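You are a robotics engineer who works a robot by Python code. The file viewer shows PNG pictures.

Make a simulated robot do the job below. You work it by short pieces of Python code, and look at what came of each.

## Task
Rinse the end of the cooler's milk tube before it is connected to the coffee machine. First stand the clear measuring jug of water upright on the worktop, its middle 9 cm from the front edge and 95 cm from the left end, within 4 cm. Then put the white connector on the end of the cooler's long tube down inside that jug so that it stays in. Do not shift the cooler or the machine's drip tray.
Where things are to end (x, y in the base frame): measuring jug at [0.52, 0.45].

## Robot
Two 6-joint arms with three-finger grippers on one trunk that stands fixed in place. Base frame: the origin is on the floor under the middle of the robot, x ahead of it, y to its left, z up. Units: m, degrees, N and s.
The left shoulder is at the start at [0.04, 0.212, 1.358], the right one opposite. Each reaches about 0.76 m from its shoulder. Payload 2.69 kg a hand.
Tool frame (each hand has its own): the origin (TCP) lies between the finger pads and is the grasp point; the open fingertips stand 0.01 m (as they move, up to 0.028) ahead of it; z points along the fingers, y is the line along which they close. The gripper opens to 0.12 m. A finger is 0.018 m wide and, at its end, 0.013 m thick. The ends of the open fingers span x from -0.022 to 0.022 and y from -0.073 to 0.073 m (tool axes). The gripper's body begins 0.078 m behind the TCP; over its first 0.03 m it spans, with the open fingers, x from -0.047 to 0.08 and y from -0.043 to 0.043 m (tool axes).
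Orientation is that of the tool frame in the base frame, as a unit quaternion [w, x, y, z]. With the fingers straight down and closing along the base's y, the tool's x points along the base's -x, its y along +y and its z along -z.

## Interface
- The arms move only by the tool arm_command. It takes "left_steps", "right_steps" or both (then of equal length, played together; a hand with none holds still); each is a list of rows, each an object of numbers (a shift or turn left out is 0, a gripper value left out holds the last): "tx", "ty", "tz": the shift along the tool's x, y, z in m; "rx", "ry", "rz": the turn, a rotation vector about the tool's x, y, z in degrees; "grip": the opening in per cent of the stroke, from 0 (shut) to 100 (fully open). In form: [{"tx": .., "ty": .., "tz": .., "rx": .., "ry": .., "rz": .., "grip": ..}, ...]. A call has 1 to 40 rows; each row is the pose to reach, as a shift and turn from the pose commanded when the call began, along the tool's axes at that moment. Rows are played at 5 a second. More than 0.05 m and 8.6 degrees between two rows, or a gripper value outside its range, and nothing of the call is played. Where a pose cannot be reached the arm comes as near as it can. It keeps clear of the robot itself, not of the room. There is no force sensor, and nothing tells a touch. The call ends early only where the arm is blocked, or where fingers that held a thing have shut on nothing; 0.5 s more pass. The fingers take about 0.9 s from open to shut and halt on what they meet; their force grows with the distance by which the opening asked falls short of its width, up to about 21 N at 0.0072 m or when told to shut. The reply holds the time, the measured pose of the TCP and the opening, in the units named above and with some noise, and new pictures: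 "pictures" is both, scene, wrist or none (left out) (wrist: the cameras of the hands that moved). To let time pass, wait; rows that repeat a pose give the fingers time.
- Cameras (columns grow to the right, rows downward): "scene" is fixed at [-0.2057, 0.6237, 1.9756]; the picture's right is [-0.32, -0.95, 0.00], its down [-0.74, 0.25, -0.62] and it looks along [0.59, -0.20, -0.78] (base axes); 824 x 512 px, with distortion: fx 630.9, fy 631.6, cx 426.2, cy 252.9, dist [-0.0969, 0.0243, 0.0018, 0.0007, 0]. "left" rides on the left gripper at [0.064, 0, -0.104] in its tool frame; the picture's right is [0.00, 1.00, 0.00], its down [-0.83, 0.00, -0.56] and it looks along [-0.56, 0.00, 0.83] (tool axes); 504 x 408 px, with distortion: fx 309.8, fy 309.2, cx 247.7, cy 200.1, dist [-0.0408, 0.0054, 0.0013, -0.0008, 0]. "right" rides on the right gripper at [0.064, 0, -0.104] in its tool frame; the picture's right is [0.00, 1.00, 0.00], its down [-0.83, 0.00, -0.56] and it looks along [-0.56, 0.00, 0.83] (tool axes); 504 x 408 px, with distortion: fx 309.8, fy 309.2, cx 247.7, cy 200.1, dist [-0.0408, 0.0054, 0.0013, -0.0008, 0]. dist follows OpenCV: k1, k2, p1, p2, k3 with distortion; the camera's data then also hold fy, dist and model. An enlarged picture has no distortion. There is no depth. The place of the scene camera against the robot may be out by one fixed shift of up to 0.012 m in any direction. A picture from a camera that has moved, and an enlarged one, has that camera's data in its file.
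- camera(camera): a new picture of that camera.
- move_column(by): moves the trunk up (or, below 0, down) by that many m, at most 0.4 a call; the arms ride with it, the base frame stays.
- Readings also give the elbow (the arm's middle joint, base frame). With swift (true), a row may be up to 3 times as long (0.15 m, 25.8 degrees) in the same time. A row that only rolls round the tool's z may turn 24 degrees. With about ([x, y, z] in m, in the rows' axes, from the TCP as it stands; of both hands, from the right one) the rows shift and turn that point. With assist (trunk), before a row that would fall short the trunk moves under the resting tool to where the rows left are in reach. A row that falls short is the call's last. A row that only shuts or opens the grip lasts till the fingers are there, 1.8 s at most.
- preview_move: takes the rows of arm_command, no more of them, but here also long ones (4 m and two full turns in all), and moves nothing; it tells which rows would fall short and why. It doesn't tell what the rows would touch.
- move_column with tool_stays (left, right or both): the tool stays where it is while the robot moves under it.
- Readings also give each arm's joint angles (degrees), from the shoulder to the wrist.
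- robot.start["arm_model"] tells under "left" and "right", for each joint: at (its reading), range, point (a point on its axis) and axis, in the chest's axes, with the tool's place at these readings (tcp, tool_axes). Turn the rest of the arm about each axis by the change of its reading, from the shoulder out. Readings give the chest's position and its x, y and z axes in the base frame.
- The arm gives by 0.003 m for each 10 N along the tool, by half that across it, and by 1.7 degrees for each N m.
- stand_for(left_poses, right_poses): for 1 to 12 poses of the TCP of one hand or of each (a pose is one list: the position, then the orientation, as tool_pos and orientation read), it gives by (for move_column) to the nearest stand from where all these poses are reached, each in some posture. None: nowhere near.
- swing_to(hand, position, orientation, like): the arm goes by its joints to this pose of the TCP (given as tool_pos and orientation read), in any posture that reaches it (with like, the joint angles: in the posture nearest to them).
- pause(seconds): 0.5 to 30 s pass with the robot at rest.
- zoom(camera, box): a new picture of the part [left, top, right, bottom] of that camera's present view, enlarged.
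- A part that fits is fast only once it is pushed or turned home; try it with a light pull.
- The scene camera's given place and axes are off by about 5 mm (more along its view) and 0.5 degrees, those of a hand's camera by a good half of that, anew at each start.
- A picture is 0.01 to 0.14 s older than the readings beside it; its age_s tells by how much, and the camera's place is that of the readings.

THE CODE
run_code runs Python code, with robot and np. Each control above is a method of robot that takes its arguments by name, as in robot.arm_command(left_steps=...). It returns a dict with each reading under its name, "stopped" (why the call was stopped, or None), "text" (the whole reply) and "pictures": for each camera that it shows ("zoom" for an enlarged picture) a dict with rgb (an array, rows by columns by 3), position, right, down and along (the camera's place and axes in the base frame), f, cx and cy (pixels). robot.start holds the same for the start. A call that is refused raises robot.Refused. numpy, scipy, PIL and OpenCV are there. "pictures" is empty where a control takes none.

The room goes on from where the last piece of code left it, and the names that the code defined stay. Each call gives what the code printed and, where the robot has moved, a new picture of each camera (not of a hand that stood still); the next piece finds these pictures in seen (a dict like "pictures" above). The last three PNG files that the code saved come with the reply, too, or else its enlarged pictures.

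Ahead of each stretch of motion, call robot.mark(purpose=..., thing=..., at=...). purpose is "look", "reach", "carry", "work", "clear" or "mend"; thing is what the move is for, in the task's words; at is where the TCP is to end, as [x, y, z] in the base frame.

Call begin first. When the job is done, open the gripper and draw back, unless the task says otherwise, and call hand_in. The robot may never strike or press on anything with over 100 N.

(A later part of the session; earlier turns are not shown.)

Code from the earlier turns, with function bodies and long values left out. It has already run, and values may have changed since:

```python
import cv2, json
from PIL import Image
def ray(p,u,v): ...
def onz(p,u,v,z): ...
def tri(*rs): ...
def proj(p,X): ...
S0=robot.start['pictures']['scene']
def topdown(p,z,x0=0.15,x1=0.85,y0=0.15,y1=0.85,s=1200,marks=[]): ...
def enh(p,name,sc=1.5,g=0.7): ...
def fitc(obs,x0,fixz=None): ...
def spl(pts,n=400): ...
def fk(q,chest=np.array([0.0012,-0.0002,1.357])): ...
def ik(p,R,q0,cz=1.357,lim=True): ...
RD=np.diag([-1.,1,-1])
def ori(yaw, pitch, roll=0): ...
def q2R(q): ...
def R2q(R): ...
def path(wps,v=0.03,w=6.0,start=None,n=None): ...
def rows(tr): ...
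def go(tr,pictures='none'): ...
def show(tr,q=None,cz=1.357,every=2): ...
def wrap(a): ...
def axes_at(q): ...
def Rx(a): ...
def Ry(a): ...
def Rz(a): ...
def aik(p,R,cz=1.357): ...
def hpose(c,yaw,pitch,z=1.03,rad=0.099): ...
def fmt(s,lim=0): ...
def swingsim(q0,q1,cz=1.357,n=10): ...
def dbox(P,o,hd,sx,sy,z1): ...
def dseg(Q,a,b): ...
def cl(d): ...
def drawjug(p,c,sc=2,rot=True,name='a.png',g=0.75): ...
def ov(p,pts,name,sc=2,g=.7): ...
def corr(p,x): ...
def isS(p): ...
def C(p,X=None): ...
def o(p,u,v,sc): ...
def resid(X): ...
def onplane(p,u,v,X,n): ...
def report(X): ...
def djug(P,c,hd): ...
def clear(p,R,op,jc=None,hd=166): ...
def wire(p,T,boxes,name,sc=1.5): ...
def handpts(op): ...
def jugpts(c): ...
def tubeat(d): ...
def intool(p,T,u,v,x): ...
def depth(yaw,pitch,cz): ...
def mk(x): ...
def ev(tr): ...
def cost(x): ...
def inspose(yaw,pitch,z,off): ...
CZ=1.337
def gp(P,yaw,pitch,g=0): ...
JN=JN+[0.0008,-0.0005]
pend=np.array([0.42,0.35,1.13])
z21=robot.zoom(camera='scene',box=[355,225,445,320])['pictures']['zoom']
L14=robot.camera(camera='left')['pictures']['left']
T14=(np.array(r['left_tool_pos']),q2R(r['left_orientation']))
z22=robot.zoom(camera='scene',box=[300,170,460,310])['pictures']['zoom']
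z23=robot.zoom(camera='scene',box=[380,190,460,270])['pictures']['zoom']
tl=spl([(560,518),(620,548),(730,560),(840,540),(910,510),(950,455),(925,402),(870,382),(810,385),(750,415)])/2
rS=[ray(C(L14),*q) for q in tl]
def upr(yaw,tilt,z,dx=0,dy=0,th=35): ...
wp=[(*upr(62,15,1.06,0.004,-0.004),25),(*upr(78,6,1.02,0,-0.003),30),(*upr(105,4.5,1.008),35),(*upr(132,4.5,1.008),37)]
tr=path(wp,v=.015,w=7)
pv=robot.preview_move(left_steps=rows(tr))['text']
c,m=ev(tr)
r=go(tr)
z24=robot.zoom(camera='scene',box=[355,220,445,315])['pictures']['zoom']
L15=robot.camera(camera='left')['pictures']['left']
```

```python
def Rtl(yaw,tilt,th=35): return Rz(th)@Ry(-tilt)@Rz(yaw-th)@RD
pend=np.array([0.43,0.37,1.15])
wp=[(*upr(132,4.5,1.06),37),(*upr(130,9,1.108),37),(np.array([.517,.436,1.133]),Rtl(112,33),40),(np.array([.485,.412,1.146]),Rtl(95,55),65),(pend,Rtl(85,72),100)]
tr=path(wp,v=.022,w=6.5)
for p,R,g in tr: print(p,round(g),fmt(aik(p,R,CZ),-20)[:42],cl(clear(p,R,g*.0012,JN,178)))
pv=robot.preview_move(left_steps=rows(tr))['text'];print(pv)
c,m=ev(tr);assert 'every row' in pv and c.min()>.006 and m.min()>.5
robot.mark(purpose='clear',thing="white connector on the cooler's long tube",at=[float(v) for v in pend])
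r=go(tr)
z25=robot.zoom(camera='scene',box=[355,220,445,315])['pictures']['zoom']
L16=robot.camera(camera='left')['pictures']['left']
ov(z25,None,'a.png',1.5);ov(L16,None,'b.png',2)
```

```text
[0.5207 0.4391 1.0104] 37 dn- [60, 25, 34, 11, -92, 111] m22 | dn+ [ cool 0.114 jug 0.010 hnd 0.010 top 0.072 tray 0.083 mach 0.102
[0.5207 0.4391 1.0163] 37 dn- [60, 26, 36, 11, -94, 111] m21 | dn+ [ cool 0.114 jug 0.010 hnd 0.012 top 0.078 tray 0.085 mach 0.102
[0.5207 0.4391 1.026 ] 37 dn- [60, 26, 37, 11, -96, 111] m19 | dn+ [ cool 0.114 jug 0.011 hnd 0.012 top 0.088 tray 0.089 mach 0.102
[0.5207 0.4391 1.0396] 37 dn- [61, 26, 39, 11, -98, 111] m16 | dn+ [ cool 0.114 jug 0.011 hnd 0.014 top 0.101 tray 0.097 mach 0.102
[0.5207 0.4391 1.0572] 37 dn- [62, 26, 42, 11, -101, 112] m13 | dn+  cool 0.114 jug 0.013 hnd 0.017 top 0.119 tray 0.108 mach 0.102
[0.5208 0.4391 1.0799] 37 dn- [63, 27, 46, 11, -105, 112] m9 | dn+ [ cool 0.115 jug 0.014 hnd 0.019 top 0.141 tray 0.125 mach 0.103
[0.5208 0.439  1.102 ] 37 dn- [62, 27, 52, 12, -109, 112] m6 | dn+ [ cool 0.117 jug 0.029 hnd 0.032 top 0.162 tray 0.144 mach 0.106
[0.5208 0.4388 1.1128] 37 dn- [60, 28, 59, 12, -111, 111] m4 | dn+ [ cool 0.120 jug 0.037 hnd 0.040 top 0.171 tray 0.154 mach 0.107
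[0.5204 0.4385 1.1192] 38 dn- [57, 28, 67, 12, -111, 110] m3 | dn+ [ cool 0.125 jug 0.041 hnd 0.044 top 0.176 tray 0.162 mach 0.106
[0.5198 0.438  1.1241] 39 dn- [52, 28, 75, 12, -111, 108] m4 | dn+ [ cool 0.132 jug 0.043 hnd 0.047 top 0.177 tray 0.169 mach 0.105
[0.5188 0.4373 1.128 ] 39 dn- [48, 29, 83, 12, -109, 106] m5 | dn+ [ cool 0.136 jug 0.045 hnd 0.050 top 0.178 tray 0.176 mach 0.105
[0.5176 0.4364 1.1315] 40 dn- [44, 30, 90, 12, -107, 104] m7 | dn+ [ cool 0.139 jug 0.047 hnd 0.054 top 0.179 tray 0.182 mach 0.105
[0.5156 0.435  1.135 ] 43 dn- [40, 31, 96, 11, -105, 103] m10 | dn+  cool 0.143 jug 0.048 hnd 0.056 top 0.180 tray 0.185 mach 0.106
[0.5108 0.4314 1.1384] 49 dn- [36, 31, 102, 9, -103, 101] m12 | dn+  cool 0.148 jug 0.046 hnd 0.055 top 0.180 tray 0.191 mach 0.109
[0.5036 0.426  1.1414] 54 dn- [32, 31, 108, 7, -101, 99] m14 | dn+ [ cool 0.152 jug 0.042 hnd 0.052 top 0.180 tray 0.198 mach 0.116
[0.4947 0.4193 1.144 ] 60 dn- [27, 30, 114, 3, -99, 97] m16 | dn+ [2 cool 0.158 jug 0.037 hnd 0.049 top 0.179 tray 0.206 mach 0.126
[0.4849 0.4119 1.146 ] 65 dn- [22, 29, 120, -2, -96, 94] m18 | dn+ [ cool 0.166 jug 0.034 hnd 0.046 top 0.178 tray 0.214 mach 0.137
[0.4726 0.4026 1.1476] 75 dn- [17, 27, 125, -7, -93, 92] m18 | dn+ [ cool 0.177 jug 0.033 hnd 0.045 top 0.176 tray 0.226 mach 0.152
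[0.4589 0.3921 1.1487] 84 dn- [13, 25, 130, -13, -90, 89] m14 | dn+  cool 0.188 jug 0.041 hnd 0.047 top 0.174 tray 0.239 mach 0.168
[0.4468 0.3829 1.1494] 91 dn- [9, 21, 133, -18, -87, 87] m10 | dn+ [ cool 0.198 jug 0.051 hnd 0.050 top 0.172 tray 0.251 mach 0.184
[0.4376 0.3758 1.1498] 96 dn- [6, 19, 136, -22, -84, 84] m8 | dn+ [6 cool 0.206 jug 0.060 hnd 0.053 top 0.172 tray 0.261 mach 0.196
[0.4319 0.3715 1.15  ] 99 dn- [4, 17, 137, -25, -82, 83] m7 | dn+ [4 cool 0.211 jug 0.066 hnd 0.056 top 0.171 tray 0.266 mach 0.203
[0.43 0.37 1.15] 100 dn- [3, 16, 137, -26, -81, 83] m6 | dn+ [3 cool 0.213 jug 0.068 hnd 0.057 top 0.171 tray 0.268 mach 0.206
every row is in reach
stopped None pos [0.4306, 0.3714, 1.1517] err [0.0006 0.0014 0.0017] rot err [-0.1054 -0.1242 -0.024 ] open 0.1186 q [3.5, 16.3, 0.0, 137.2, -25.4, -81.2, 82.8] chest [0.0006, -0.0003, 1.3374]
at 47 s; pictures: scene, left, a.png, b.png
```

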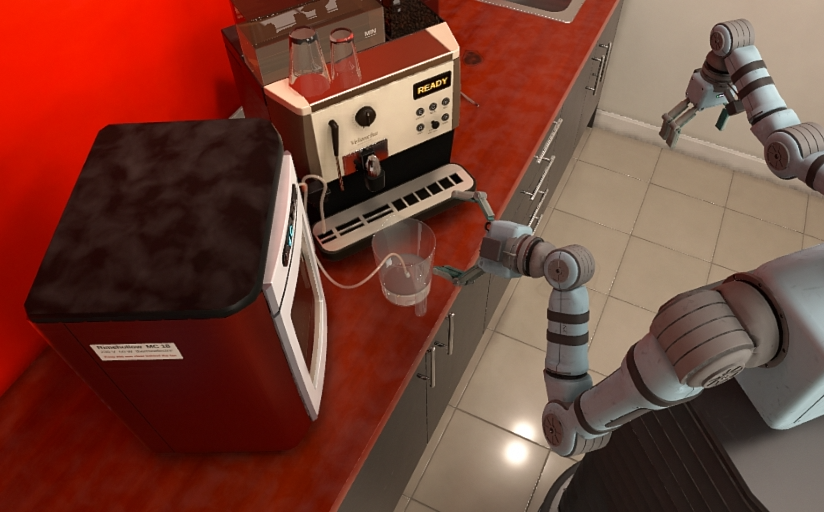

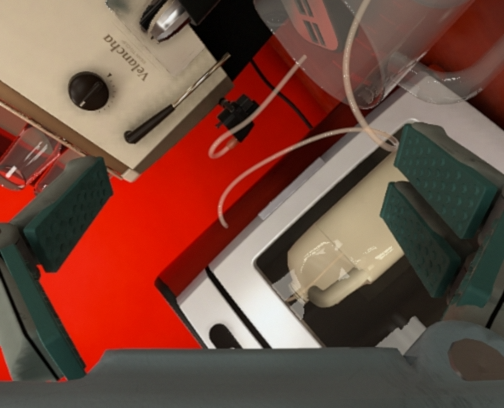

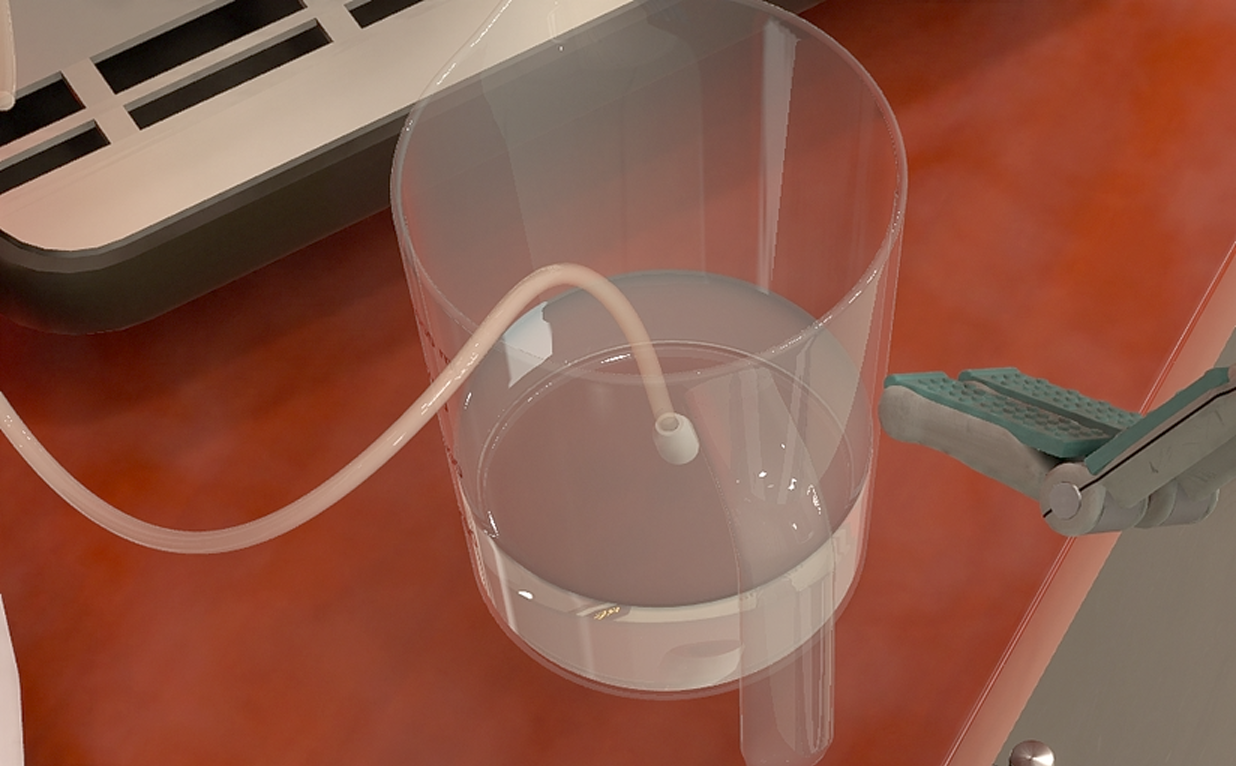

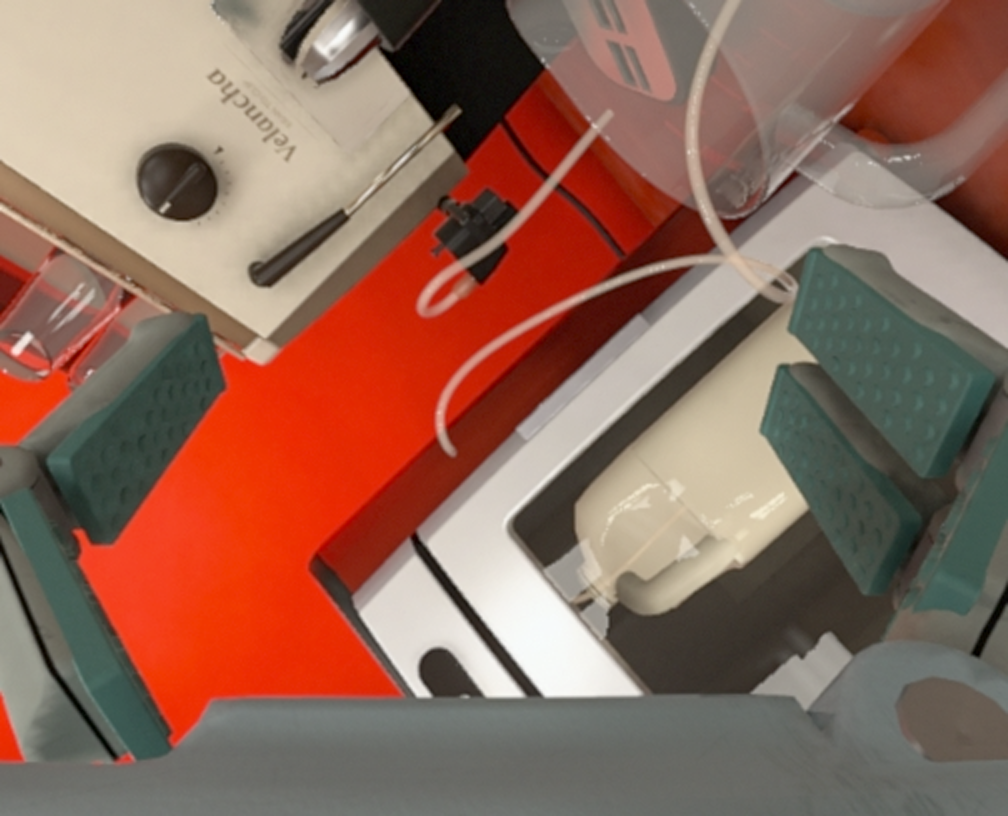

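```python
print('conn',tri(ray(C(L15),547/2,225/2),ray(C(z25),676/1.5,438/1.5)))
print('rim',fitc([(C(z25),1.5,[(390,190),(405,125),(410,260),(540,368),(640,383),(740,369),(830,322),(890,250),(908,180),(890,100),(830,32)])],[.52,.44,1.054,.06],1.054))
print('base',fitc([(C(z25),1.5,[(510,630),(570,680),(660,698),(750,680),(810,640)])],[.52,.44,.914,.05],.914))
print('from edge',(JN.sum()-0.818)/2**.5,'from goal',np.linalg.norm(JN-[.52,.45]))
Sn=robot.camera(camera='scene')['pictures']['scene']
d=np.abs(Sn['rgb'].astype(int)-S0['rgb'].astype(int)).max(2)
Image.fromarray(np.clip(d*4,0,255).astype(np.uint8)).resize((1236,768)).save('a.png')
```

```text
conn (array([0.5196, 0.4282, 0.9451]), [0.0032292339238705154, 0.003229233923870386])
rim (array([0.5176, 0.4348, 1.054 , 0.0602]), np.float64(0.0004175098692131701))
base (array([0.5125, 0.4375, 0.914 , 0.0467]), np.float64(0.00038591421599758896))
from edge 0.09432804461028549 from goal 0.015352524222420266
at 47 s; pictures: a.png
```

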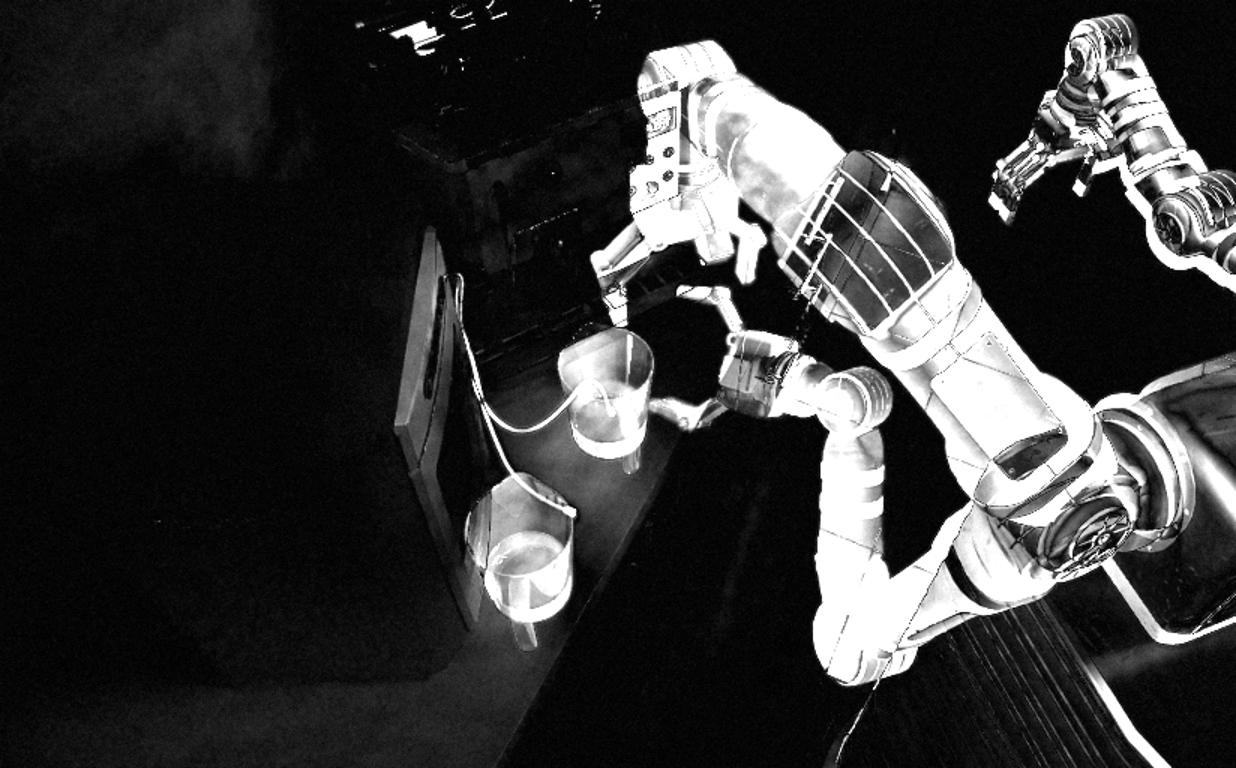

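```python
def refr(rr,zw=0.952,n=1.33):
    o_,d=rr;P=o_+d*(zw-o_[2])/d[2];h=d[:2]/n;return P,np.r_[h,-np.sqrt(1-h@h)]
ra,rb=ray(C(L15),547/2,225/2),ray(C(z25),676/1.5,438/1.5)
print(tri(refr(ra),refr(rb)))
# size check: 11 mm wide, 19.5 px in the hand camera
dz=L15['f']*0.011/19.5;print(ra[0]+ra[1]*dz/(ra[1]@L15['along']))
A=z24['rgb'][160:390,0:480];B=z25['rgb'][160:390,0:480]
Image.fromarray(cv2.resize((A//2+B//2),None,fx=2.5,fy=2.5)).save('a.png')
```

```text
(array([0.5196, 0.4283, 0.942 ]), [0.0032044318719613206, 0.00320443187196118])
[0.5169 0.4269 0.9379]
at 47 s; pictures: a.png
```

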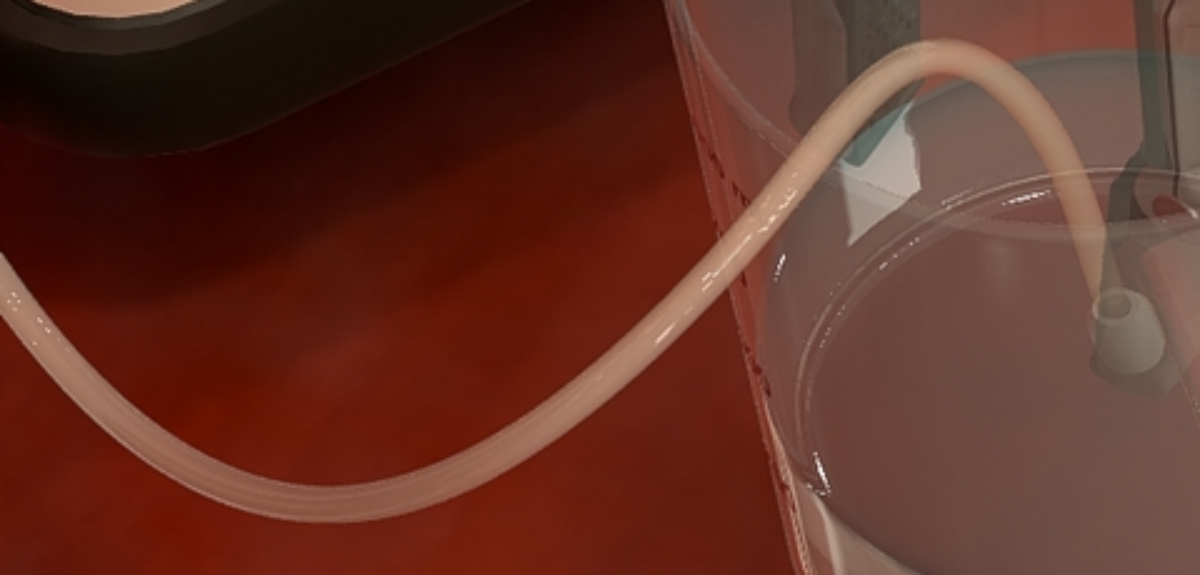

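Request:
hand_in()

```text
Handed in.
```

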